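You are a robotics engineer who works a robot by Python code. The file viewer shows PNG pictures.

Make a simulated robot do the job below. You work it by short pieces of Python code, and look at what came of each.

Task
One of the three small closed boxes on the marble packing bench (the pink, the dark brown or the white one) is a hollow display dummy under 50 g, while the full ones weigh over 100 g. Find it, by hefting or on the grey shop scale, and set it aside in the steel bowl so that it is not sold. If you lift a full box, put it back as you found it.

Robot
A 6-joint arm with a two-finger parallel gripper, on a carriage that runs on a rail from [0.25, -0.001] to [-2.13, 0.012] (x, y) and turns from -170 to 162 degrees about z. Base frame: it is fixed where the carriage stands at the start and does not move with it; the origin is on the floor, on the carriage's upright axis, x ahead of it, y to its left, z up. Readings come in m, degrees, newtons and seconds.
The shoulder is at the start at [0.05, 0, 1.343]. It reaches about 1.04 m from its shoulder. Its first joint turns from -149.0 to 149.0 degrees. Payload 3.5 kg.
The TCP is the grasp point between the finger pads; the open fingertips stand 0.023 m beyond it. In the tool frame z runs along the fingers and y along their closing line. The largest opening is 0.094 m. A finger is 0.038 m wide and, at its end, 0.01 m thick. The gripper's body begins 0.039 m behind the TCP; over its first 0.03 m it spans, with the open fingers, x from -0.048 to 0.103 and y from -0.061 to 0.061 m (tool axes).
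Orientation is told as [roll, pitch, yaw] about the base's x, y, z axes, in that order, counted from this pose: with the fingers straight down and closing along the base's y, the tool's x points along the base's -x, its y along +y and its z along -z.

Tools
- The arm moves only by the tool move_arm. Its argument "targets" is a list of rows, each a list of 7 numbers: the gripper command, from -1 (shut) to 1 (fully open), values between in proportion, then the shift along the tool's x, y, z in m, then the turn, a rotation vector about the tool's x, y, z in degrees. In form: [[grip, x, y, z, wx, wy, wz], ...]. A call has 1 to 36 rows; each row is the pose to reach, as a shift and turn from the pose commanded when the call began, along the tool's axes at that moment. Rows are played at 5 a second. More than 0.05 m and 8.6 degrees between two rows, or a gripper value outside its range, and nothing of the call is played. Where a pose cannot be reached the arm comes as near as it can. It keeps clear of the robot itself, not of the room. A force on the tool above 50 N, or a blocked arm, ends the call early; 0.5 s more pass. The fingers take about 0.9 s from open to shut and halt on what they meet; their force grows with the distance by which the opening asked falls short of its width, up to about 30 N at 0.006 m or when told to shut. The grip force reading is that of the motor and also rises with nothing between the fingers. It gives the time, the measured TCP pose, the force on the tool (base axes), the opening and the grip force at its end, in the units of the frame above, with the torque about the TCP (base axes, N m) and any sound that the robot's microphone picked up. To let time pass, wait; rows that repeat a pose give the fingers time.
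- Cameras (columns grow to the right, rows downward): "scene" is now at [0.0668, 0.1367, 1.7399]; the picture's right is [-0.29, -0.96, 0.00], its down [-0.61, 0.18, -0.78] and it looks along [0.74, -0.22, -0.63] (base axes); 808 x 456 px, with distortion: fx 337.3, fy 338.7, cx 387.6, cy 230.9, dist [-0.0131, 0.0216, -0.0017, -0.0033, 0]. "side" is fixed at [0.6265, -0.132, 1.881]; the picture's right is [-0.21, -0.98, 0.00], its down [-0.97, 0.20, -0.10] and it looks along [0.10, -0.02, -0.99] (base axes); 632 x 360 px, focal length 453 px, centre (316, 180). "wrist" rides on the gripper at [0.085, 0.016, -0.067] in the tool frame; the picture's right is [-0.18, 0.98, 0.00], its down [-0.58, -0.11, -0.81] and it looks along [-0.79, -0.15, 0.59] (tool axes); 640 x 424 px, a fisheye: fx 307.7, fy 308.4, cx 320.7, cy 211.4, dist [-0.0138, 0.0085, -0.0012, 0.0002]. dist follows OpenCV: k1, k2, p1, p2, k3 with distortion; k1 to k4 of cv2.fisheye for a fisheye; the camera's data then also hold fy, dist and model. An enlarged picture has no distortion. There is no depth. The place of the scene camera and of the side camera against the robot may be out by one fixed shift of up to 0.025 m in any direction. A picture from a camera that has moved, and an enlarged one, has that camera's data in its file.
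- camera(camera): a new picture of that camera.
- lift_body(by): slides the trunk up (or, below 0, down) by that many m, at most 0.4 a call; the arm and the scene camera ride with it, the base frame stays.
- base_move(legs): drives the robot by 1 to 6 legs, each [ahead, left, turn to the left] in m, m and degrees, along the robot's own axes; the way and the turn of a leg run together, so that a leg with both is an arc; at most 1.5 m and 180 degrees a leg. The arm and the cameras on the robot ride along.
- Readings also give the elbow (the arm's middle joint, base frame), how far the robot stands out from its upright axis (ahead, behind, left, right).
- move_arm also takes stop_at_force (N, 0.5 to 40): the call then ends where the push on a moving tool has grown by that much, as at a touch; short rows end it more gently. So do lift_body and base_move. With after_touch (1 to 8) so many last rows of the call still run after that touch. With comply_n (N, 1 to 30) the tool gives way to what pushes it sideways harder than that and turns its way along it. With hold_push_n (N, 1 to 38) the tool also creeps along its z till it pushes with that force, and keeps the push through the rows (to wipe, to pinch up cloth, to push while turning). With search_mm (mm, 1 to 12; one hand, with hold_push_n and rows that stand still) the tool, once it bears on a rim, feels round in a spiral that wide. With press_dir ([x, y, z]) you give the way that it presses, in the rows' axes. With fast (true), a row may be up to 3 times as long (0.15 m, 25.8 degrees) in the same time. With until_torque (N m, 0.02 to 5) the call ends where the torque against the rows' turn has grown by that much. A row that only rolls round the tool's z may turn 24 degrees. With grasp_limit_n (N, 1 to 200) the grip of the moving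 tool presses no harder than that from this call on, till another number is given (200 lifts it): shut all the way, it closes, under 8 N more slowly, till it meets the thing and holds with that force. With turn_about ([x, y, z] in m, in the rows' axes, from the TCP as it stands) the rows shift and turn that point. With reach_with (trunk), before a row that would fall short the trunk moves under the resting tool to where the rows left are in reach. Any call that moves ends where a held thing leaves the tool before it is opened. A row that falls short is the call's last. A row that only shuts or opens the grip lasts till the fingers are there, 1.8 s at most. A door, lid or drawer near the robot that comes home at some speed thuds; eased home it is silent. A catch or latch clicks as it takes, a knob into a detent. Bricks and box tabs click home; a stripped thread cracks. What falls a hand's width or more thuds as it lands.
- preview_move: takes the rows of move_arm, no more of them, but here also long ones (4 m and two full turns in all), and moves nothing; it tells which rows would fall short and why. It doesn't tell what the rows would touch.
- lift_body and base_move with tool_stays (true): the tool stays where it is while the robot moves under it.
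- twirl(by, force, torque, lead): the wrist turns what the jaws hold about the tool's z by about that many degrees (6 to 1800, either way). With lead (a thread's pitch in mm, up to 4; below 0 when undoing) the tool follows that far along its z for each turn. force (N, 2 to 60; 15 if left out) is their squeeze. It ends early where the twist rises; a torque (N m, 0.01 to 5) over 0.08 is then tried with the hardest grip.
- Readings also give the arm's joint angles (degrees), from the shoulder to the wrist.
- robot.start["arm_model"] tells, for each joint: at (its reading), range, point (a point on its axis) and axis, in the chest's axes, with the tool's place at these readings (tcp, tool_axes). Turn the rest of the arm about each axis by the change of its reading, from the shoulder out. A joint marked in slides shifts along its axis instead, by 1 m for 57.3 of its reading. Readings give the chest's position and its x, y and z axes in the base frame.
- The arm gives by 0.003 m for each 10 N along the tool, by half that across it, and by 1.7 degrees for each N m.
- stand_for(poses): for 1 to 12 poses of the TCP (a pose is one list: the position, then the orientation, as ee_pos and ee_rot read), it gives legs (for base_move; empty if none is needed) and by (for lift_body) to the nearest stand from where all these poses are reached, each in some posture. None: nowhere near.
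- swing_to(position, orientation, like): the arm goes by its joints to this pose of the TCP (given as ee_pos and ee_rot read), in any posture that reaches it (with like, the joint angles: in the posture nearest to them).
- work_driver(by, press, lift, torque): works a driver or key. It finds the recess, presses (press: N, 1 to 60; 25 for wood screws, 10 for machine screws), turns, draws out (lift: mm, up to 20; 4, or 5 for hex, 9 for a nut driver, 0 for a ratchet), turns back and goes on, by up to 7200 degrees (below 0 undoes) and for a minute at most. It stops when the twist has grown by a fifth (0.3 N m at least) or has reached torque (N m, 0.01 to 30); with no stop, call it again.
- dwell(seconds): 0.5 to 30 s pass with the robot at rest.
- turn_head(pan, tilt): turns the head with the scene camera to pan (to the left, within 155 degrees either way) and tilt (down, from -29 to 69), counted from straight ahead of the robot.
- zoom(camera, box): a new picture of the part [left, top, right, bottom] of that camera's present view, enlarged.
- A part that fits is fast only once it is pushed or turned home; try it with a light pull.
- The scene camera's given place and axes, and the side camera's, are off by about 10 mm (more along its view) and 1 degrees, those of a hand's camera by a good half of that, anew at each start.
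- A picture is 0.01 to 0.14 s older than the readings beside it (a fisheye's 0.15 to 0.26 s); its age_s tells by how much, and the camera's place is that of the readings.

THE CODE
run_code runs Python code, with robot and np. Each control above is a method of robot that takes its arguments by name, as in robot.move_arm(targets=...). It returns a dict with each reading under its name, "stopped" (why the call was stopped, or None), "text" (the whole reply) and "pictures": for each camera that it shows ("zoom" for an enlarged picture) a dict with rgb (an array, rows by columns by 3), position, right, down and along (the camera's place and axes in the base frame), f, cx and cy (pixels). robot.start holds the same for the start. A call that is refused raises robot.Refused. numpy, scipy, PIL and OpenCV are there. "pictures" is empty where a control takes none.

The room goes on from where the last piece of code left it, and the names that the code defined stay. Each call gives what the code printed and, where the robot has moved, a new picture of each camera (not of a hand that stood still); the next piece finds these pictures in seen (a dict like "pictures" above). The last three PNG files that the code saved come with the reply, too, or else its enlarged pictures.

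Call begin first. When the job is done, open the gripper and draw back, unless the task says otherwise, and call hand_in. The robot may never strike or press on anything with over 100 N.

Request:
begin()

```text
The code runs in /workdir/runs/start0.
t: 0.0
ee_pos: [0.5521, -0.0109, 1.1706]
ee_rot: [0.1, 0.1, 0.0]
ft_force: [-0.1, -0.4, 0.4]
ft_torque: [-0.02, 0.01, 0.0]
gripper_width: 0.094
grasp_force: 0.1
joint angles: [1.3, 0.0, 3.4, 2.4, 0.0, -90.0, -1.3]
elbow: [0.4533, -0.0098, 1.3413]
trunk travel left (down, up): [-0.868, 0.102]
robot x, y, heading: [0.002, 0.0029, -0.2]
stands out: [0.6, 2.341, 0.233, 0.219]
chest position: [-0.0003, 0.0008, 1.3429]
chest axes: [[1.0, 0.0, 0.0], [0.0, 1.0, 0.0], [0.0, 0.0, 1.0]]
head pan, tilt: [-16.6, 39.1]
at 0 s; pictures: scene, wrist, side
```

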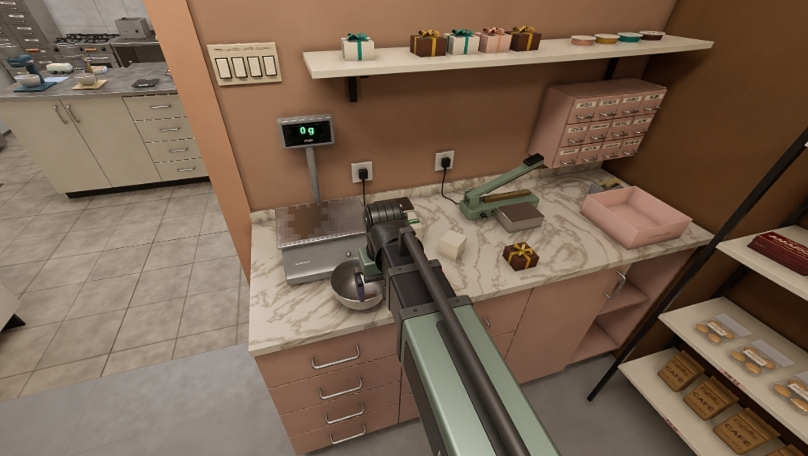

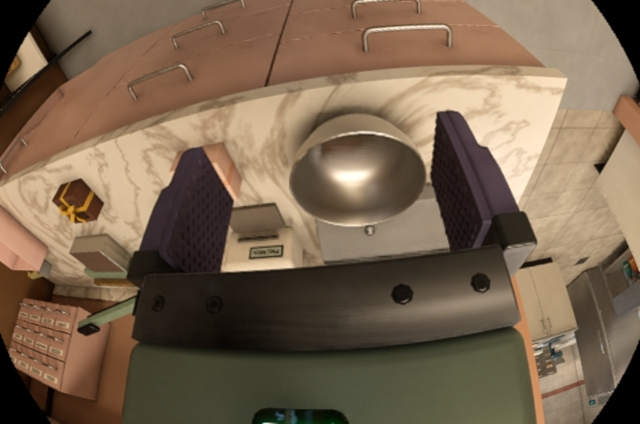

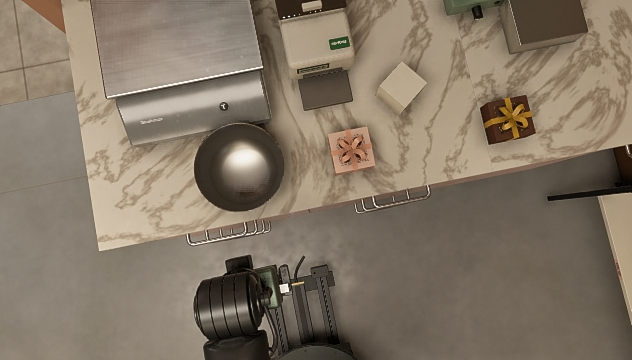

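```python
print(robot.start.keys())
print(robot.start['arm_model'])
for k,p in robot.start['pictures'].items():
    print(k,{a:b for a,b in p.items() if a!='rgb'})
z1=robot.zoom(camera='side',box=[300,40,560,190])
z2=robot.zoom(camera='scene',box=[400,190,580,300])
z3=robot.zoom(camera='scene',box=[250,100,450,330])
```

```text
dict_keys(['stopped', 'text', 't', 'ee_pos', 'ee_rot', 'ft_force', 'ft_torque', 'gripper_width', 'grasp_force', 'joint angles', 'elbow', 'trunk travel left (down, up)', 'robot x, y, heading', 'stands out', 'chest position', 'chest axes', 'head pan, tilt', 'pictures', 'arm_model'])
{'at': [1.27, 0.0, 3.43, 2.43, 0.0, -90.0, -1.27], 'range': [[-147.0, 147.0], [0.0, 0.0], [0.0, 14.0], [0.0, 14.0], [-164.0, 164.0], [-115.0, 115.0], [-172.0, 172.0]], 'point': [[0.05, 0.0, -0.11], [0.05, 0.0, 0.0], [0.3898, -0.0075, 0.0], [0.4521, -0.0089, 0.0], [0.4521, -0.0089, 0.0], [0.5521, -0.0111, 0.0], [0.5521, -0.0111, -0.065]], 'axis': [[0.0, 0.0, -1.0], [0.0, 0.0, 0.0], [0.9998, -0.0221, 0.0], [0.9998, -0.0221, 0.0], [0.9998, -0.0221, 0.0], [-0.0221, -0.9998, 0.0001], [0.0, -0.0001, -1.0]], 'slides': [False, False, True, True, False, False, False], 'tcp': [0.5521, -0.0111, -0.172], 'tool_axes': [[-1.0, 0.0, 0.0], [0.0, 1.0, -0.0001], [0.0, -0.0001, -1.0]]}
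scene {'position': array([0.0668, 0.1367, 1.7399]), 'right': array([-0.2852, -0.9585,  0.    ]), 'down': array([-0.6051,  0.1801, -0.7755]), 'along': array([ 0.7433, -0.2212, -0.6313]), 'f': 337.3, 'cx': 387.6, 'cy': 230.9, 'fy': 338.7, 'dist': array([-0.0131,  0.0216, -0.0017, -0.0033,  0.    ]), 'model': 'radial', 'age_s': 0.056}
wrist {'position': array([0.4682, 0.0039, 1.2394]), 'right': array([ 0.1836,  0.983 , -0.0017]), 'down': array([ 0.5809, -0.1072,  0.8069]), 'along': array([ 0.793 , -0.1492, -0.5907]), 'f': 307.7, 'cx': 320.7, 'cy': 211.4, 'fy': 308.4, 'dist': array([-0.0138,  0.0085, -0.0012,  0.0002]), 'model': 'fisheye', 'age_s': 0.202}
side {'position': array([ 0.6265, -0.132 ,  1.881 ]), 'right': array([-0.2051, -0.9787,  0.    ]), 'down': array([-0.9736,  0.204 , -0.1019]), 'along': array([ 0.0997, -0.0209, -0.9948]), 'f': 452.7, 'cx': 316.0, 'cy': 180.0, 'age_s': 0.05}
at 0 s; pictures: 002_zoom.png, 003_zoom.png, 004_zoom.png
```

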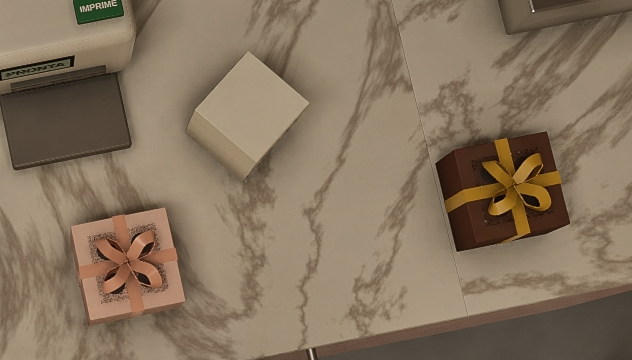

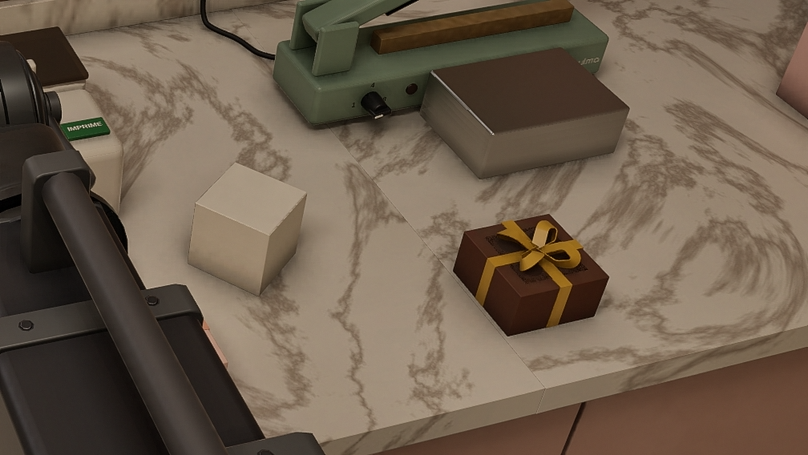

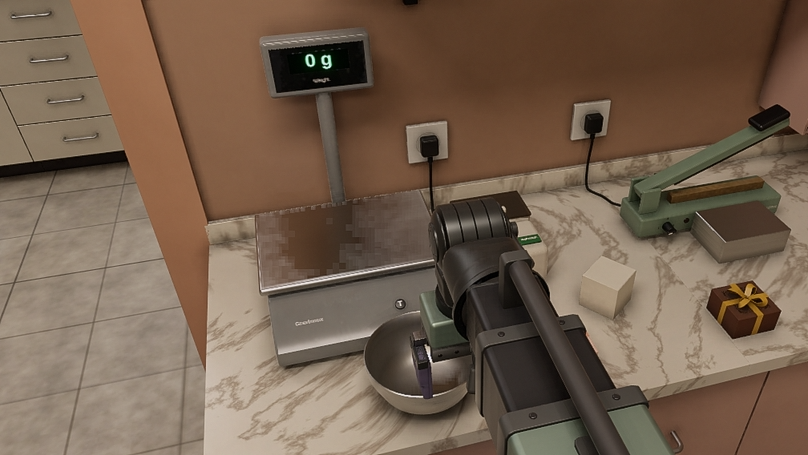

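```python
import cv2
from scipy.spatial.transform import Rotation as Rot
def ray(p,u,v):
    f=p['f']; fy=p.get('fy',f)
    m=p.get('model',None)
    K=np.array([[f,0,p['cx']],[0,fy,p['cy']],[0,0,1.]])
    if m=='fisheye':
        x,y=cv2.fisheye.undistortPoints(np.array([[[u,v]]],float),K,np.array(p['dist'],float))[0,0]
    elif m=='radial':
        x,y=cv2.undistortPoints(np.array([[[u,v]]],float),K,np.array(p['dist'],float))[0,0]
    else:
        x,y=(u-p['cx'])/f,(v-p['cy'])/fy
    d=x*np.array(p['right'])+y*np.array(p['down'])+np.array(p['along'])
    return np.array(p['position'],float),d/np.linalg.norm(d)
def proj(p,X):
    d=np.array(X,float)-np.array(p['position'])
    c=np.array([d@p['right'],d@p['down'],d@p['along']])
    f=p['f']; fy=p.get('fy',f); m=p.get('model',None)
    K=np.array([[f,0,p['cx']],[0,fy,p['cy']],[0,0,1.]])
    if m=='fisheye':
        return cv2.fisheye.projectPoints(c.reshape(1,1,3),np.zeros(3),np.zeros(3),K,np.array(p['dist'],float))[0][0,0]
    if m=='radial':
        return cv2.projectPoints(c.reshape(1,1,3),np.zeros(3),np.zeros(3),K,np.array(p['dist'],float))[0][0,0]
    return np.array([p['cx']+f*c[0]/c[2],p['cy']+fy*c[1]/c[2]])
def tri(*rays):
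    A=np.zeros((3,3));b=np.zeros(3)
    for o,d in rays:
        M=np.eye(3)-np.outer(d,d);A+=M;b+=M@o
    X=np.linalg.solve(A,b)
    return X,[float(np.linalg.norm(np.cross(X-o,d))) for o,d in rays]
def onz(p,u,v,z):
    o,d=ray(p,u,v);return o+d*(z-o[2])/d[2]
np.set_printoptions(precision=4,suppress=True)
P1=z1['pictures']['zoom'];P2=z2['pictures']['zoom'];P3=z3['pictures']['zoom']
print({a:b for a,b in P1.items() if a!='rgb'})
for nm,A,B in [('white',[(249,51),(309,103),(252,164),(194,110),(187,133),(245,180)],[(238,162),(307,194),(272,233),(196,204),(188,261),(259,296)]),
 ('brown',[(454,149),(546,131),(570,226),(476,248),(436,163),(457,252)],[(464,232),(549,213),(609,277),(521,299),(453,270),(506,336)])]:
    for a,b in zip(A,B):
        print(nm,*tri(ray(P1,*a),ray(P2,*b)))
```

```text
{'position': array([ 0.6265, -0.132 ,  1.881 ]), 'right': array([-0.2051, -0.9787,  0.    ]), 'down': array([-0.9736,  0.204 , -0.1019]), 'along': array([ 0.0997, -0.0209, -0.9948]), 'f': 1086.6, 'cx': 42.4, 'cy': 336.0, 'age_s': 0.05}
white [ 0.9328 -0.3742  0.9527] [0.008160005211063748, 0.008160005211063902]
white [ 0.8766 -0.4152  0.951 ] [0.00868478604998416, 0.008684786049984074]
white [ 0.8305 -0.3545  0.9599] [0.00574310865914526, 0.0057431086591451675]
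white [ 0.891  -0.3153  0.9514] [0.00821999415160105, 0.008219994151601271]
white [ 0.8902 -0.3162  0.8842] [0.009916702063291158, 0.00991670206329113]
white [ 0.8361 -0.3609  0.8791] [0.009696820534257725, 0.009696820534257848]
brown [ 0.8147 -0.5393  0.9286] [0.008848337208724964, 0.00884833720872475]
brown [ 0.813  -0.6225  0.9319] [0.00851215739449812, 0.008512157394498196]
brown [ 0.7249 -0.6198  0.9351] [0.00866854760710674, 0.008668547607106948]
brown [ 0.7229 -0.534   0.9349] [0.008683133037169175, 0.008683133037169328]
brown [ 0.8139 -0.539   0.8837] [0.008990861726505667, 0.008990861726505692]
brown [ 0.7278 -0.537   0.8855] [0.008996260512838784, 0.008996260512838907]
at 0 s; pictures: none, as the robot has not moved
```

```python
R0=np.diag([-1.,1,-1])
def Rof(rpy): return Rot.from_euler('xyz',rpy,degrees=True).as_matrix()@R0
S=dict(robot.start); G=1.0
def upd(r,show=True):
    global S
    S=r
    if show: print('t',r['t'],'pos',r['ee_pos'],'rot',r['ee_rot'],'F',r['ft_force'],'w',r['gripper_width'],'gf',r['grasp_force'],'stop',r['stopped'],'J',r['joint angles'],'trunk',r['trunk travel left (down, up)'])
    return r
def rows_to(pos,rpy,g,step=0.03,astep=6):
    p0=np.array(S['ee_pos'],float);Ra=Rof(S['ee_rot']);Rb=Rof(rpy)
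    d=Ra.T@(np.array(pos,float)-p0); w=Rot.from_matrix(Ra.T@Rb).as_rotvec(degrees=True)
    n=int(max(1,np.ceil(np.linalg.norm(d)/step),np.ceil(np.linalg.norm(w)/astep)))
    return [[g]+[float(x) for x in d*i/n]+[float(x) for x in w*i/n] for i in range(1,n+1)]
print(robot.preview_move(targets=[[1,0,0,0.02,0,0,0],[1,0,0,0.05,0,0,0],[1,0,0,0.1,0,0,0],[1,0,0,0.2,0,0,0]])['text'])
print(robot.preview_move(targets=rows_to([0.75,-0.25,1.17],[0,0,0],1))['text'])
print(robot.stand_for(poses=[[0.77,-0.58,0.92,0,0,0],[0.88,-0.36,0.92,0,0,40],[0.76,-0.22,0.92,0,0,0],[0.76,0.02,1.0,0,0,0]])['text'])
for nm,uv in [('bowl',(239,167)),('pink',(351,148)),('edge',(100,250)),('edge',(600,149))]:
    print(nm,onz(robot.start['pictures']['side'],*uv,0.94 if nm!='edge' else 0.885))
```

```text
would fall short: row 1, 2, 3, 4 (row 1: the arm can't take that pose from this posture; short by 0.02 m and 0.0 degrees; the last pose is in reach with the trunk moved by -0.2 m; with reach_with the robot looks for a place from which the rows are in reach)
every row is in reach
legs: None
by: None
bowl [0.7807 0.0005 0.94  ]
pink [ 0.772  -0.2378  0.94  ]
edge [0.6728 0.3387 0.885 ]
edge [ 0.6645 -0.7862  0.885 ]
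at 0 s; pictures: scene, wrist, side
```

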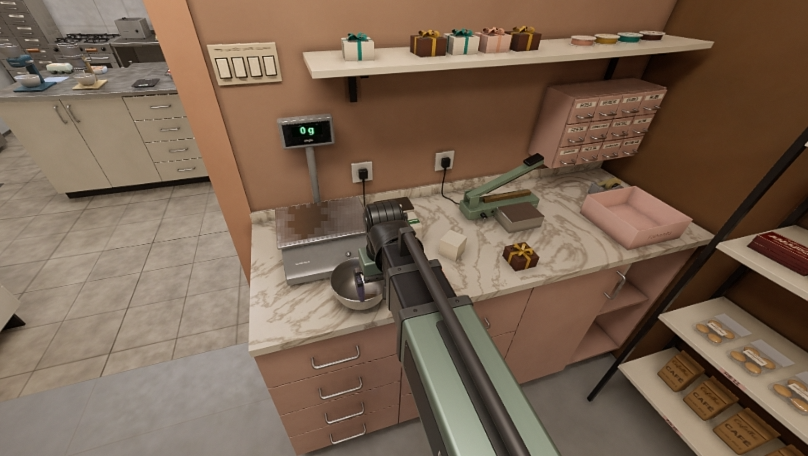

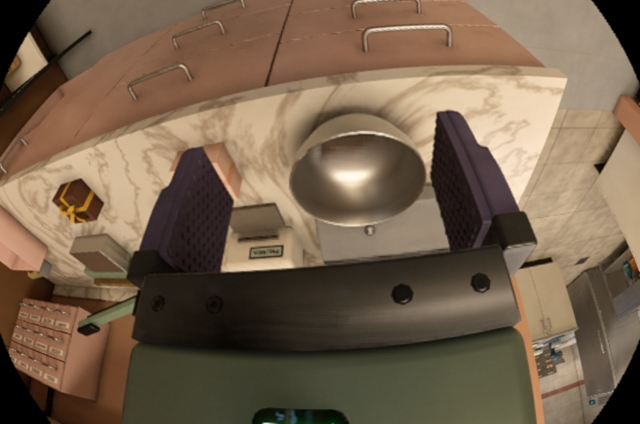

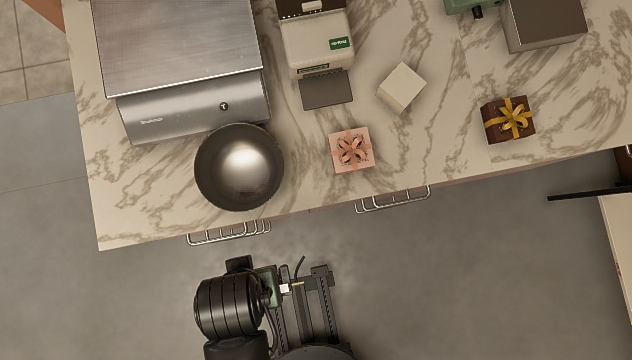

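```python
for p in [[0.77,-0.58,0.92,0,0,0],[0.88,-0.36,0.92,0,0,40],[0.76,-0.22,0.92,0,0,0],[0.76,0.02,1.0,0,0,0]]:
    print(p,robot.stand_for(poses=[p])['text'])
print(robot.stand_for(poses=[[0.77,-0.58,0.92,0,0,0],[0.88,-0.36,0.92,0,0,40],[0.76,-0.22,0.92,0,0,0]])['text'])
for p in [[0.77,-0.58,1.1706],[0.88,-0.36,1.1706]]:
    print(robot.preview_move(targets=rows_to(p,[0,0,0],1))['text'])
zz=robot.zoom(camera='side',box=[150,200,430,360])
```

```text
[0.77, -0.58, 0.92, 0, 0, 0] legs: None
by: None
[0.88, -0.36, 0.92, 0, 0, 40] legs: None
by: None
[0.76, -0.22, 0.92, 0, 0, 0] legs: None
by: None
[0.76, 0.02, 1.0, 0, 0, 0] legs: None
by: None
legs: None
by: None
would fall short: row 14, 15, 16, 17, 18, 19, 20, 21 (row 14: the arm can't take that pose from this posture; short by 0.01 m and 0.0 degrees; no clear posture reaches the last pose from here; with reach_with the robot looks for a place from which the rows are in reach)
would fall short: row 14, 15, 16 (row 14: the arm is stretched; short by 0.02 m and 0.0 degrees; no clear posture reaches the last pose from here; with reach_with the robot looks for a place from which the rows are in reach)
at 0 s; pictures: scene, wrist, side, 016_zoom.png
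```

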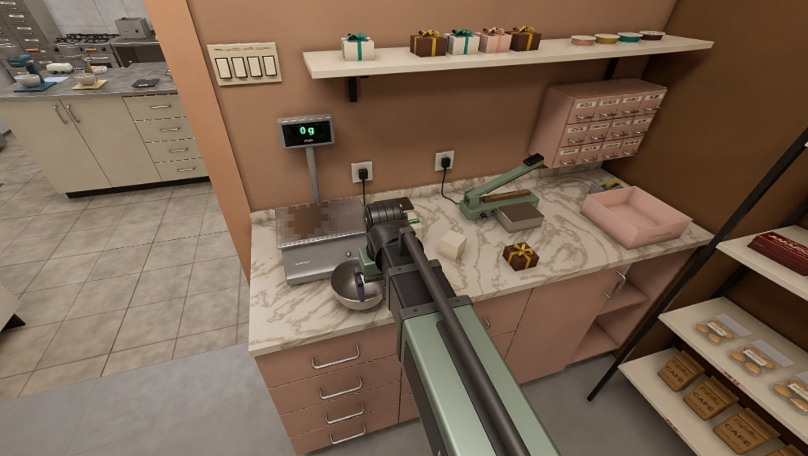

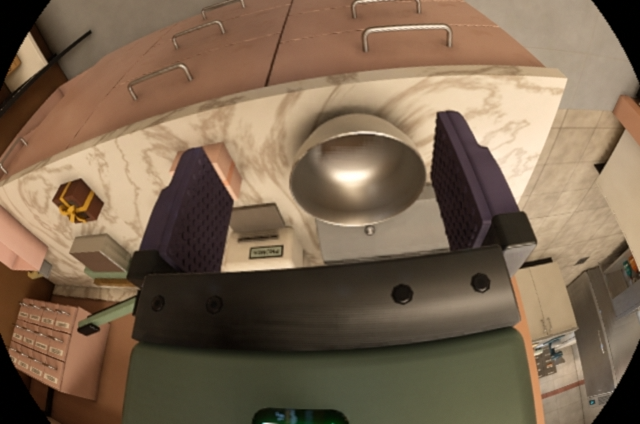

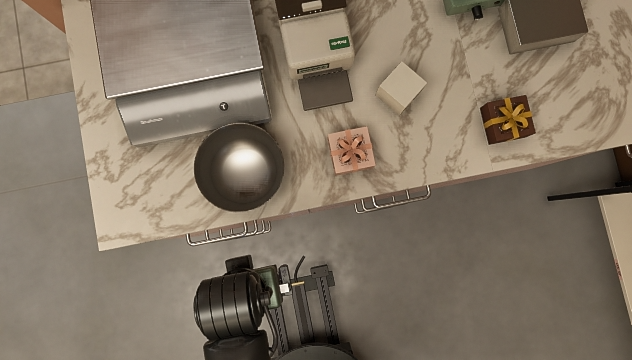

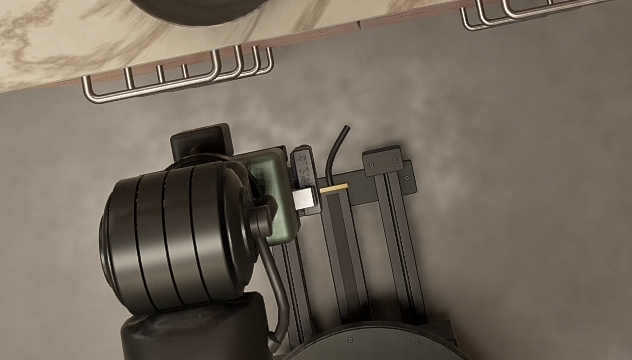

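```python
for ang in [0,-15,-30,-45,20]:
    out=[]
    for r in [0.42,0.6,0.7,0.75,0.8,0.83,0.86]:
        p=[0.05+r*np.cos(np.radians(ang)),r*np.sin(np.radians(ang)),1.1706]
        t=robot.preview_move(targets=rows_to(p,[0,0,0],1))['text']
        out.append((r,t[:130]))
    print(ang)
    for o in out: print('  ',o)
```

```text
0
   (0.42, 'every row is in reach')
   (0.6, 'every row is in reach')
   (0.7, 'every row is in reach')
   (0.75, 'every row is in reach')
   (0.8, 'every row is in reach')
   (0.83, 'every row is in reach')
   (0.86, 'every row is in reach')
-15
   (0.42, 'every row is in reach')
   (0.6, 'every row is in reach')
   (0.7, 'every row is in reach')
   (0.75, 'every row is in reach')
   (0.8, 'every row is in reach')
   (0.83, 'every row is in reach')
   (0.86, 'would fall short: row 14 (row 14: joint 2 at its end (1 is at the shoulder); short by 0.01 m and 0.0 degrees; another posture of t')
-30
   (0.42, 'every row is in reach')
   (0.6, 'every row is in reach')
   (0.7, 'every row is in reach')
   (0.75, "would fall short: row 14 (row 14: the arm can't take that pose from this posture; short by 0.009 m and 0.0 degrees; another postur")
   (0.8, "would fall short: row 14, 15 (row 14: the arm can't take that pose from this posture; short by 0.01 m and 0.0 degrees; another pos")
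   (0.83, "would fall short: row 14, 15, 16 (row 14: the arm can't take that pose from this posture; short by 0.01 m and 0.0 degrees; another")
   (0.86, "would fall short: row 14, 15, 16, 17 (row 14: the arm can't take that pose from this posture; short by 0.019 m and 0.0 degrees; an")
-45
   (0.42, 'every row is in reach')
   (0.6, 'every row is in reach')
   (0.7, "would fall short: row 14, 16, 17 (row 14: the arm can't take that pose from this posture; short by 0.009 m and 0.0 degrees; anothe")
   (0.75, "would fall short: row 14, 15, 16, 17, 18 (row 14: the arm can't take that pose from this posture; short by 0.01 m and 0.0 degrees;")
   (0.8, "would fall short: row 14, 15, 16, 17, 18, 19 (row 14: the arm can't take that pose from this posture; short by 0.01 m and 0.0 degr")
   (0.83, "would fall short: row 14, 15, 16, 17, 18, 19 (row 14: the arm can't take that pose from this posture; short by 0.01 m and 0.0 degr")
   (0.86, "would fall short: row 14, 15, 16, 17, 18, 19, 21 (row 14: the arm can't take that pose from this posture; short by 0.01 m and 0.0 ")
20
   (0.42, 'every row is in reach')
   (0.6, 'every row is in reach')
   (0.7, 'every row is in reach')
   (0.75, 'every row is in reach')
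   (0.8, 'every row is in reach')
   (0.83, 'every row is in reach')
   (0.86, 'every row is in reach')
at 0 s; pictures: scene, wrist, side
```

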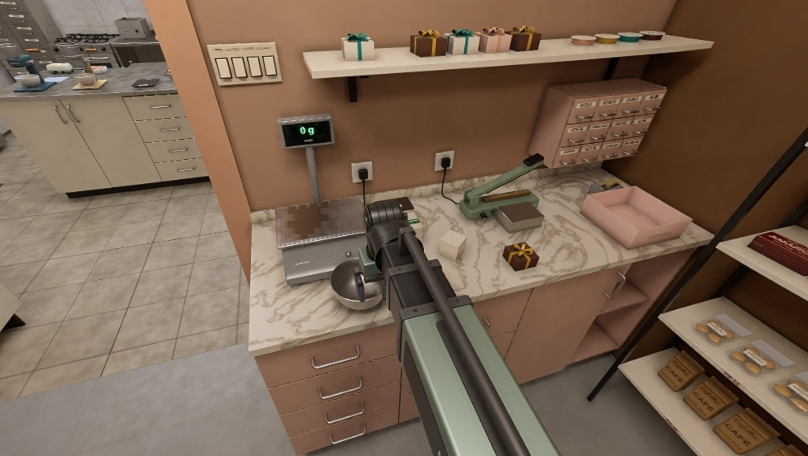

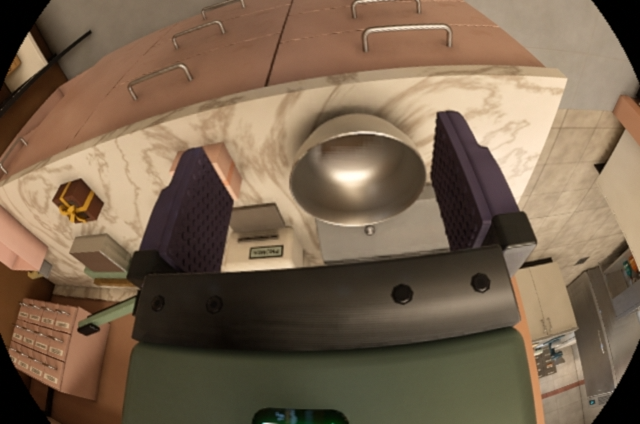

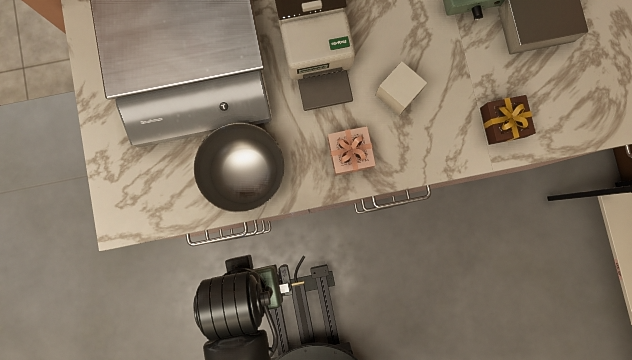

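```python
def rows_xy(x,y,yaw,g,step=0.03,astep=6):
    p0=np.array(S['ee_pos'],float);y0=S['ee_rot'][2];Ra=Rof([0,0,y0])
    d=Ra.T@np.array([x-p0[0],y-p0[1],0.]); dy=(yaw-y0+180)%360-180
    n=int(max(1,np.ceil(np.linalg.norm(d)/step),np.ceil(abs(dy)/astep)))
    return [[g,float(d[0]*i/n),float(d[1]*i/n),0.,0.,0.,float(-dy*i/n)] for i in range(1,n+1)]
for ang in [-30,-45]:
    for r in [0.75,0.8,0.83,0.86,0.88]:
        t=robot.preview_move(targets=rows_xy(0.05+r*np.cos(np.radians(ang)),r*np.sin(np.radians(ang)),0,1))['text']
        print(ang,r,t[:200])
```

```text
-30 0.75 every row is in reach
-30 0.8 every row is in reach
-30 0.83 would fall short: row 16 (row 16: the arm can't take that pose from this posture; short by 0.019 m and 0.0 degrees; another posture of the arm reaches the last pose; with reach_with the robot looks fo
-30 0.86 would fall short: row 16, 17 (row 16: the arm can't take that pose from this posture; short by 0.019 m and 0.0 degrees; another posture of the arm reaches the last pose; with reach_with the robot look
-30 0.88 would fall short: row 16, 17 (row 16: the arm is stretched; short by 0.02 m and 0.0 degrees; no clear posture reaches the last pose from here; with reach_with the robot looks for a place from which th
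-45 0.75 would fall short: row 16, 17, 18 (row 16: the arm can't take that pose from this posture; short by 0.02 m and 0.0 degrees; another posture of the arm reaches the last pose; with reach_with the robot l
-45 0.8 would fall short: row 16, 17, 18 (row 16: the arm can't take that pose from this posture; short by 0.02 m and 0.0 degrees; another posture of the arm reaches the last pose; with reach_with the robot l
-45 0.83 would fall short: row 16, 17, 18 (row 16: the arm can't take that pose from this posture; short by 0.02 m and 0.0 degrees; another posture of the arm reaches the last pose; with reach_with the robot l
-45 0.86 would fall short: row 16, 17, 18 (row 16: the arm can't take that pose from this posture; short by 0.02 m and 0.0 degrees; another posture of the arm reaches the last pose; with reach_with the robot l
-45 0.88 would fall short: row 16, 17, 18, 21 (row 16: the arm can't take that pose from this posture; short by 0.02 m and 0.0 degrees; no clear posture reaches the last pose from here; with reach_with the rob
at 0 s; pictures: scene, wrist, side
```

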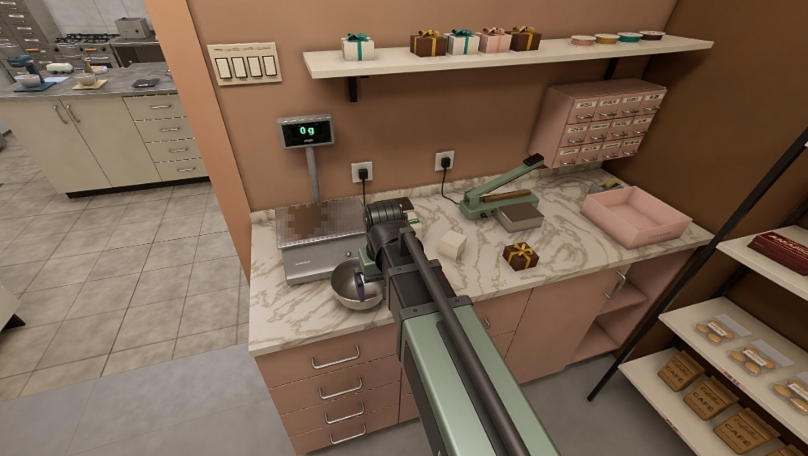

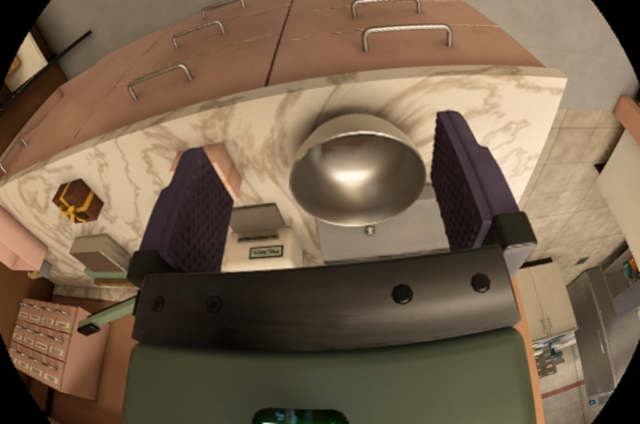

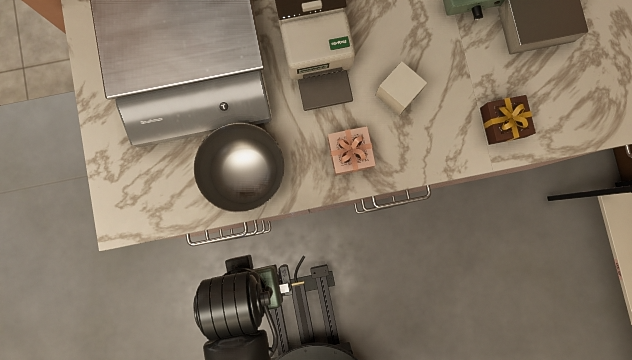

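```python
r=upd(robot.base_move(legs=[[0.16,0,0]]));print(r['text'])
rows=rows_xy(0.70,-0.22,0,1)
print(robot.preview_move(targets=rows)['text'])
r=upd(robot.move_arm(targets=rows));print(r['text'])
```

```text
t 1.7 pos [0.7138, -0.0141, 1.1715] rot [-0.1, 0.0, -0.3] F [0.7, -0.1, 0.7] w 0.094 gf 0.1 stop None J [1.3, 0.0, 3.4, 2.4, 0.0, -90.0, -1.3] trunk [-0.868, 0.102]
t: 1.7
ee_pos: [0.7138, -0.0141, 1.1715]
ee_rot: [-0.1, 0.0, -0.3]
ft_force: [0.7, -0.1, 0.7]
ft_torque: [0.01, 0.01, 0.03]
gripper_width: 0.094
grasp_force: 0.1
joint angles: [1.3, 0.0, 3.4, 2.4, 0.0, -90.0, -1.3]
elbow: [0.6158, -0.0107, 1.3437]
trunk travel left (down, up): [-0.868, 0.102]
robot x, y, heading: [0.1615, -0.0028, -0.2]
stands out: [0.6, 2.503, 0.233, 0.219]
chest position: [0.1607, -0.0019, 1.3436]
chest axes: [[1.0, -0.0039, -0.0002], [0.0039, 1.0, 0.0], [0.0002, 0.0, 1.0]]
head pan, tilt: [-16.6, 39.1]
every row is in reach
t 3.6 pos [0.7009, -0.2197, 1.1718] rot [-0.1, 0.0, -0.3] F [0.0, 0.5, -0.3] w 0.094 gf 0.1 stop None J [23.9, 0.0, 4.3, 3.4, 0.0, -90.0, -23.9] trunk [-0.868, 0.102]
t: 3.6
ee_pos: [0.7009, -0.2197, 1.1718]
ee_rot: [-0.1, 0.0, -0.3]
ft_force: [0.0, 0.5, -0.3]
ft_torque: [0.01, -0.01, -0.01]
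gripper_width: 0.094
grasp_force: 0.1
joint angles: [23.9, 0.0, 4.3, 3.4, 0.0, -90.0, -23.9]
elbow: [0.609, -0.1801, 1.3454]
joints allow a turn about the tool's z of: [190.0, -140.0]
trunk travel left (down, up): [-0.868, 0.102]
robot x, y, heading: [0.1604, -0.003, 0.1]
stands out: [0.587, 2.503, 0.233, 0.277]
chest position: [0.1611, -0.002, 1.3436]
chest axes: [[1.0, -0.0039, 0.0], [0.0039, 1.0, 0.0001], [0.0, -0.0001, 1.0]]
head pan, tilt: [-16.6, 39.2]
at 4 s; pictures: scene, wrist, side
```

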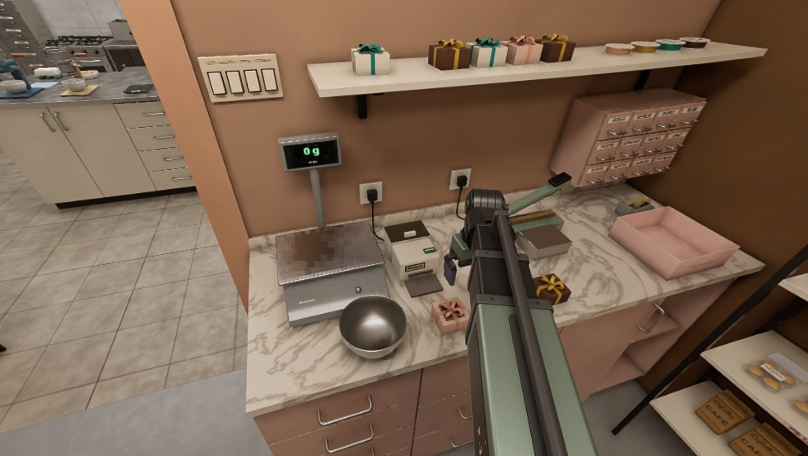

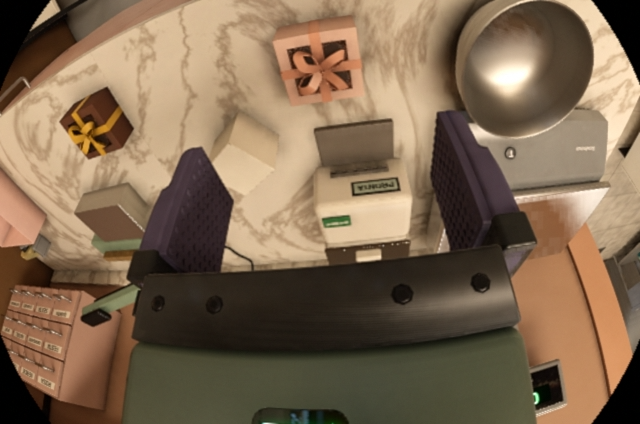

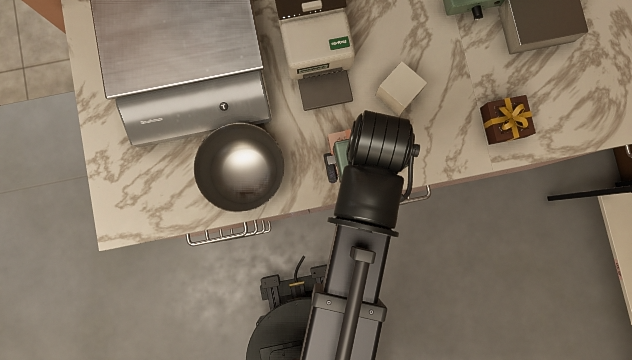

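```python
from PIL import Image, ImageDraw
V={}
def look(X,half=60,name=None):
    p=robot.camera(camera='wrist')['pictures']['wrist']
    u,v=proj(p,X)
    b=[max(0,u-half*1.5),max(0,v-half),min(640,u+half*1.5),min(424,v+half)]
    z=robot.zoom(camera='wrist',box=[int(round(a)) for a in b])['pictures']['zoom']
    z=dict(z); z['ee']=(list(S['ee_pos']),list(S['ee_rot']))
    if name: V[name]=z; Image.fromarray(z['rgb']).save(name+'.png')
    return z
def mv(x,y,yaw,g=None,**k):
    global G
    if g is not None: G=g
    kk={a:k.pop(a) for a in ('step','astep') if a in k}
    rows=rows_xy(x,y,yaw,G,**kk)
    return upd(robot.move_arm(targets=rows,**k))
def lift(z,**k):
    return upd(robot.lift_body(by=float(z-S['ee_pos'][2]),**k))
pk=[0.765,-0.235,0.93]
z=look(pk,55,'pk1'); print({a:b for a,b in z.items() if a!='rgb'})
lift(1.09)
mv(0.66,-0.16,-15)
z=look(pk,60,'pk2')
mv(0.68,-0.30,15)
z=look(pk,60,'pk3')
```

```text
{'position': array([ 0.616 , -0.2042,  1.2406]), 'right': array([0.1885, 0.982 , 0.0017]), 'down': array([ 0.5799, -0.1128,  0.8068]), 'along': array([ 0.7926, -0.1512, -0.5908]), 'f': 977.8, 'cx': 328.8, 'cy': 867.0, 'age_s': 0.184, 'ee': ([0.7009, -0.2197, 1.1718], [-0.1, 0.0, -0.3])}
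t 5.1 pos [0.7013, -0.2195, 1.0893] rot [-0.1, 0.0, -0.3] F [-0.7, -0.2, 0.7] w 0.094 gf 0.0 stop None J [23.9, 0.0, 4.3, 3.4, 0.0, -90.0, -23.9] trunk [-0.787, 0.183]
t 6.3 pos [0.6583, -0.162, 1.0893] rot [0.2, -0.1, -14.9] F [-0.7, 0.6, 0.3] w 0.094 gf 0.2 stop None J [19.5, 0.0, 2.6, 1.7, 0.2, -89.8, -4.9] trunk [-0.787, 0.183]
t 7.9 pos [0.6802, -0.299, 1.0898] rot [0.3, 0.1, 15.1] F [-0.1, 0.4, -0.2] w 0.094 gf 0.1 stop None J [32.2, 0.0, 4.9, 4.0, 0.1, -90.2, -47.6] trunk [-0.787, 0.183]
at 8 s; pictures: scene, wrist, side, pk1.png, pk2.png, pk3.png
```

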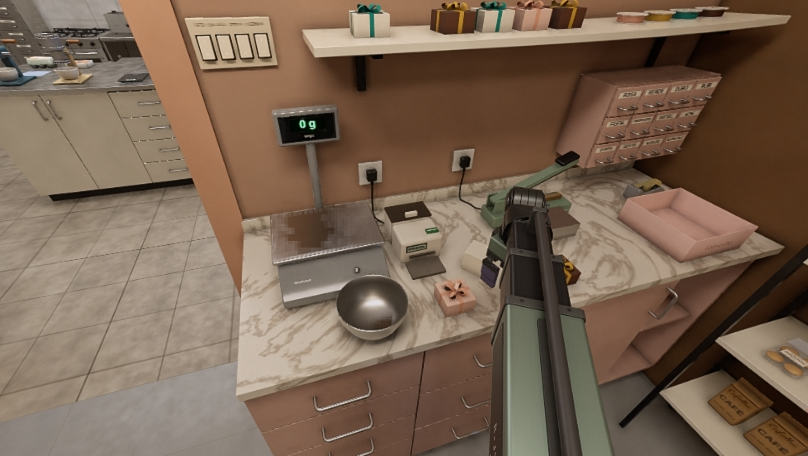

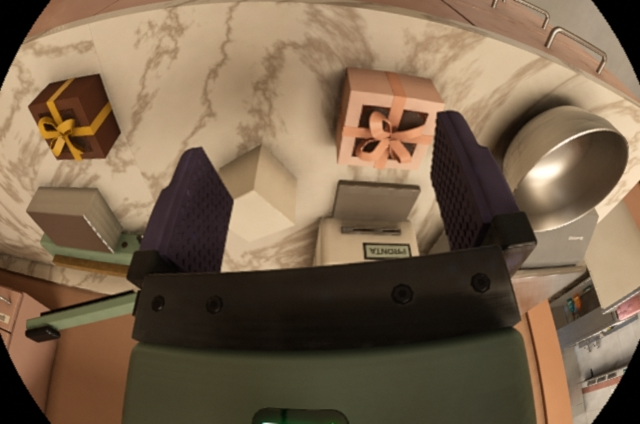

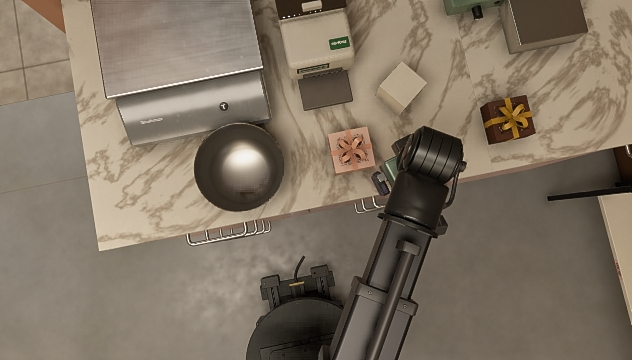

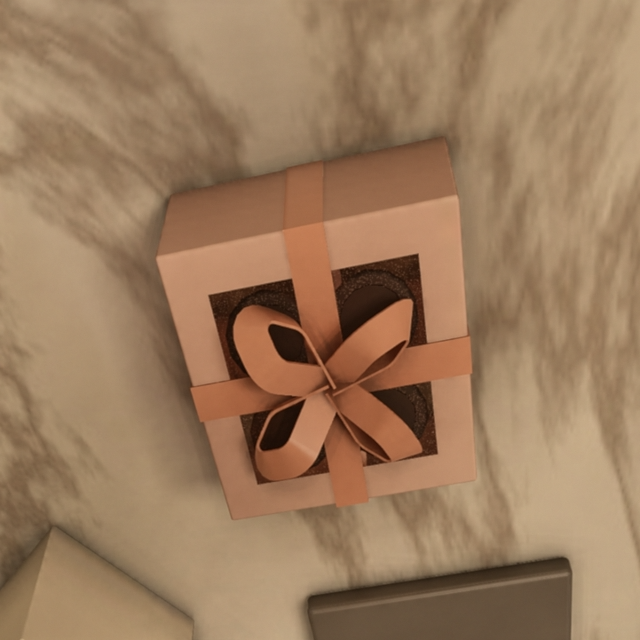

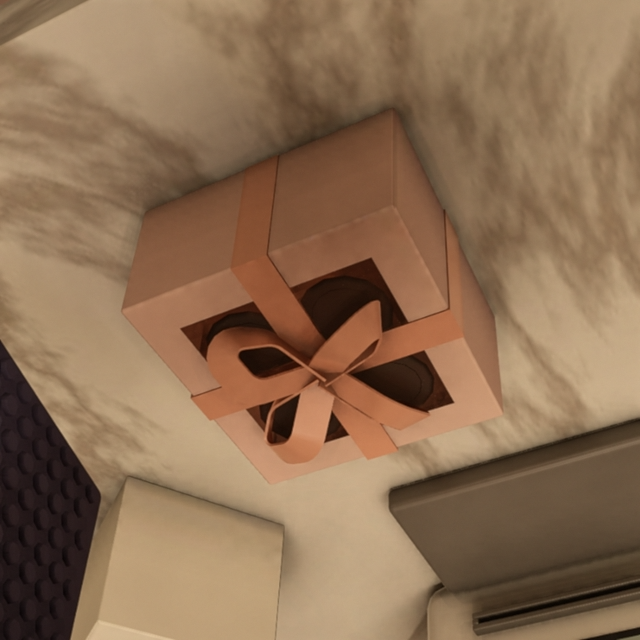

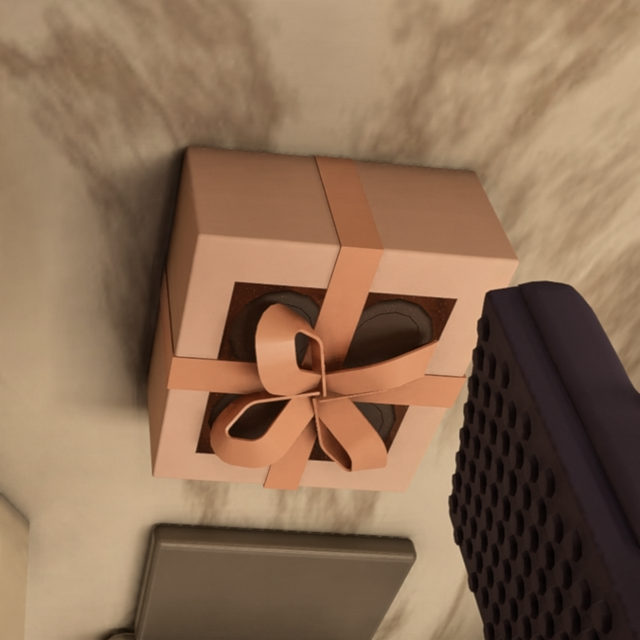

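```python
OBS={
'p_t1':{'pk1':(158,257),'pk2':(123,311),'pk3':(199,234)},
'p_t2':{'pk1':(457,194),'pk2':(395,206),'pk3':(518,260)},
'p_t3':{'pk1':(476,480),'pk2':(502,413),'pk3':(404,492)},
'p_t4':{'pk1':(232,519),'pk2':(272,484),'pk3':(153,476)},
'p_b1':{'pk1':(171,196),'pk2':(146,211),'pk3':(188,147)},
'p_b2':{'pk1':(445,137),'pk2':(394,109),'pk3':(474,171)},
'p_w1':{'pk1':(208,295),'pk2':(181,328),'pk3':(234,282)},
'p_w2':{'pk1':(418,254),'pk2':(371,257),'pk3':(458,298)},
}
for k,o in OBS.items():
    X,e=tri(*[ray(V[n],*uv) for n,uv in o.items()]);print(k,X,np.round(e,4))
wh=[0.88,-0.36,0.93]
mv(0.78,-0.33,0)
z=look(wh,60,'wh1')
mv(0.79,-0.42,30)
z=look(wh,60,'wh2')
mv(0.79,-0.28,-40)
z=look(wh,60,'wh3')
```

```text
p_t1 [ 0.7193 -0.2717  0.9488] [0.0027 0.0022 0.0009]
p_t2 [ 0.7205 -0.1904  0.9481] [0.0021 0.0015 0.001 ]
p_t3 [ 0.8019 -0.1917  0.95  ] [0.0026 0.0022 0.001 ]
p_t4 [ 0.8005 -0.273   0.9505] [0.0025 0.002  0.0011]
p_b1 [ 0.7199 -0.272   0.9048] [0.0028 0.0026 0.001 ]
p_b2 [ 0.7213 -0.1906  0.9041] [0.0024 0.0016 0.0011]
p_w1 [ 0.7311 -0.2608  0.9494] [0.0026 0.0023 0.0008]
p_w2 [ 0.7316 -0.2021  0.9496] [0.0027 0.002  0.0012]
t 9.3 pos [0.783, -0.3307, 1.0897] rot [0.1, 0.1, 0.0] F [0.1, 0.2, 0.2] w 0.094 gf 0.1 stop None J [29.8, 0.0, 7.8, 6.9, 0.0, -90.0, -30.0] trunk [-0.787, 0.183]
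t 10.9 pos [0.7873, -0.4188, 1.0896] rot [0.1, 0.3, 30.1] F [0.7, 0.7, -0.7] w 0.094 gf 0.0 stop None J [35.6, 0.0, 9.3, 8.5, -0.1, -90.2, -66.0] trunk [-0.787, 0.183]
t 13.9 pos [0.7905, -0.2799, 1.0902] rot [-0.1, 0.1, -39.9] F [0.0, -0.6, -0.3] w 0.094 gf 0.1 stop None J [25.5, 0.0, 7.3, 6.5, -0.1, -90.1, 14.2] trunk [-0.787, 0.183]
at 14 s; pictures: scene, wrist, side, wh1.png, wh2.png, wh3.png
```

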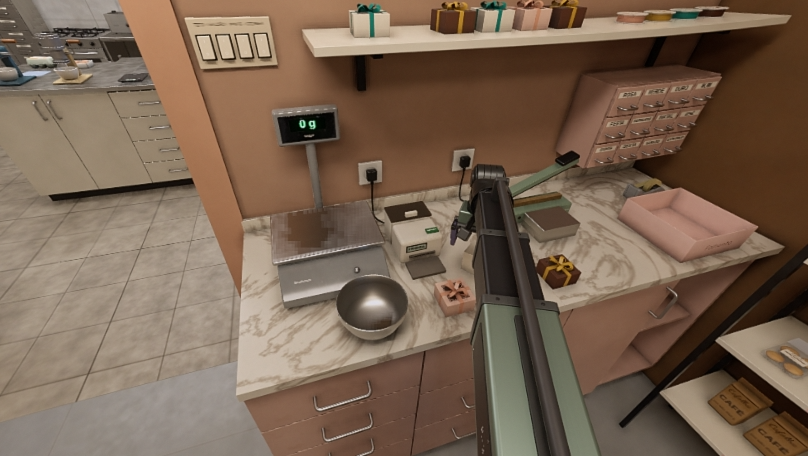

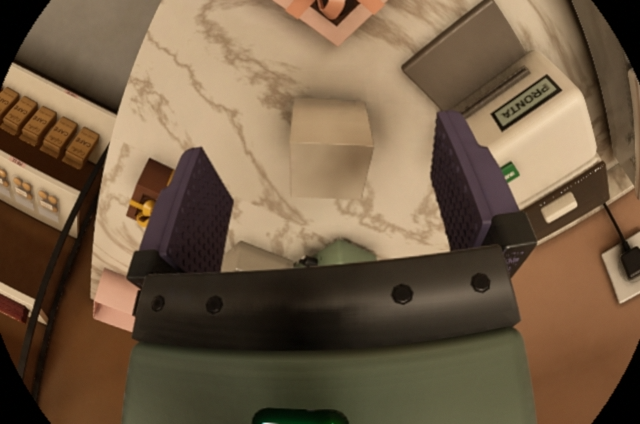

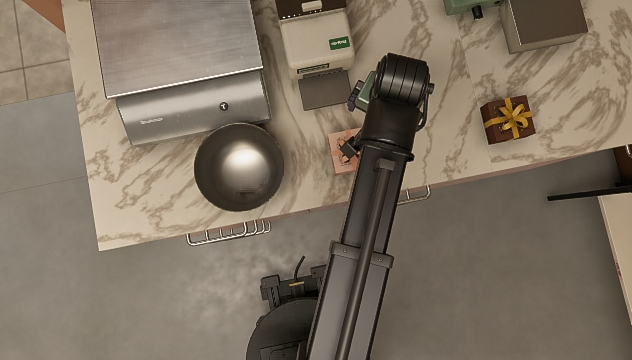

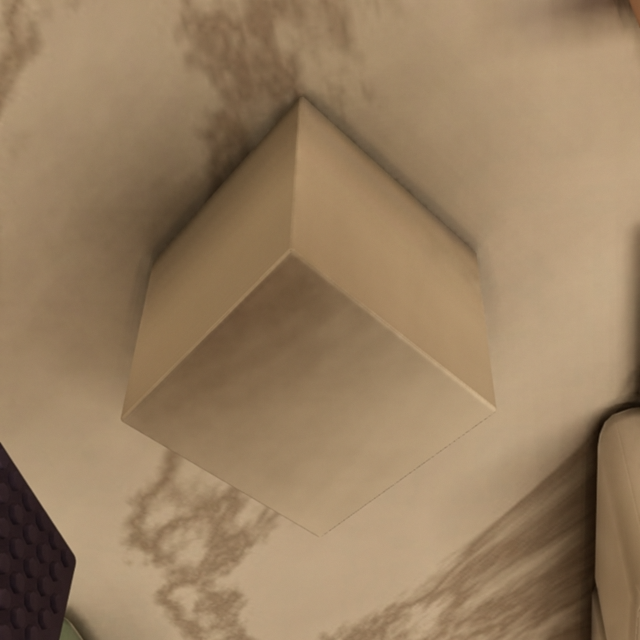

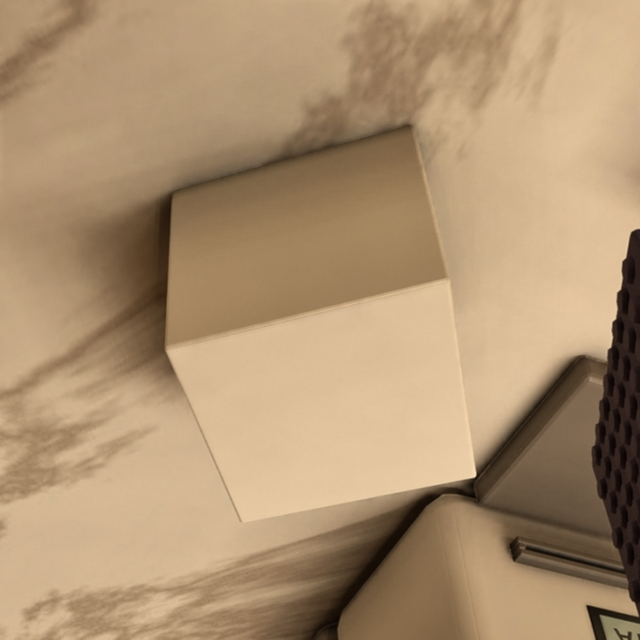

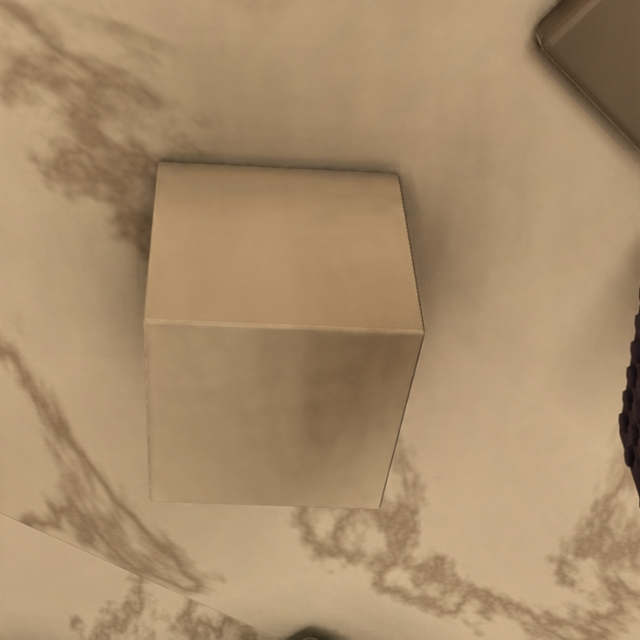

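```python
OBS.update({
'w_tN':{'wh1':(292,251),'wh2':(449,279),'wh3':(145,321)},
'w_tR':{'wh1':(122,419),'wh2':(166,348),'wh3':(150,501)},
'w_tL':{'wh1':(496,410),'wh2':(476,478),'wh3':(424,333)},
'w_tF':{'wh1':(320,537),'wh2':(241,522),'wh3':(380,510)},
'w_bN':{'wh1':(302,96),'wh2':(411,125),'wh3':(158,162)},
'w_bR':{'wh1':(153,263),'wh2':(173,193)},
'w_bL':{'wh1':(476,255),'wh3':(398,174)},
})
for k,o in OBS.items():
    if k[0]=='w':
        X,e=tri(*[ray(V[n],*uv) for n,uv in o.items()]);print(k,X,np.round(e,4))
st=robot.start['pictures']
print('rack corner',tri(ray(st['scene'],717,245),ray(st['side'],600,196)))
print('lever',tri(ray(st['scene'],535,159),ray(seen['scene'],569,158)))
```

```text
w_tN [ 0.8192 -0.3535  0.9738] [0.0005 0.0005 0.0009]
w_tR [ 0.8588 -0.4079  0.9744] [0.0004 0.0007 0.0008]
w_tL [ 0.8735 -0.3137  0.9744] [0.0002 0.0012 0.0013]
w_tF [ 0.914  -0.3683  0.9744] [0.0002 0.0007 0.0009]
w_bN [ 0.8196 -0.3539  0.9073] [0.0006 0.001  0.0015]
w_bR [ 0.86   -0.4081  0.9079] [0.0003 0.0003]
w_bL [ 0.8729 -0.3139  0.9085] [0.0012 0.0012]
rack corner (array([ 0.4849, -0.6482,  1.2052]), [0.1232267755342373, 0.1232267755342371])
lever (array([ 1.0483, -0.7582,  1.1273]), [0.0002705281308603871, 0.0002705281308606068])
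at 14 s; pictures: none, as the robot has not moved
```

```python
a=tri(ray(st['scene'],658,317),ray(seen['scene'],715,341));print(a)
print(tri(ray(st['scene'],658,317),ray(st['side'],600,196)))
print(tri(ray(st['scene'],618,366),ray(seen['scene'],651,393)))
assert a[0][1]<-0.8
br=[0.76,-0.575,0.94]
mv(0.69,-0.48,-30)
z=look(br,62,'br1')
mv(0.68,-0.57,0)
z=look(br,62,'br2')
mv(0.70,-0.62,25)
z=look(br,62,'br3')
```

```text
(array([ 0.5205, -1.0672,  0.6867]), [4.365888059761713e-06, 4.3658880597261766e-06])
(array([ 0.5111, -0.8839,  0.7811]), [0.06735448882556021, 0.06735448882555992])
(array([ 0.5648, -1.1888,  0.1777]), [0.011409085164230504, 0.011409085164230705])
t 14.5 pos [0.7826, -0.296, 1.0888] rot [-0.1, 0.2, -39.1] F [0.0, -0.4, -0.6] w 0.094 gf 0.1 stop None J [27.1, 0.0, 7.3, 6.5, -0.1, -90.1, 11.7] trunk [-0.787, 0.183]
t 15.8 pos [0.7342, -0.425, 1.0891] rot [0.3, 0.1, -20.8] F [1.3, -0.2, 0.0] w 0.094 gf 0.0 stop None J [38.9, 0.0, 8.2, 7.4, 0.2, -90.2, -18.4] trunk [-0.787, 0.183]
t 17.8 pos [0.7013, -0.6183, 1.0889] rot [-0.2, 0.0, 25.0] F [0.2, 0.6, 0.4] w 0.094 gf 0.1 stop None J [51.4, 0.0, 11.4, 10.7, 0.0, -89.8, -76.7] trunk [-0.787, 0.183]
at 18 s; pictures: scene, wrist, side, br1.png, br2.png, br3.png
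```

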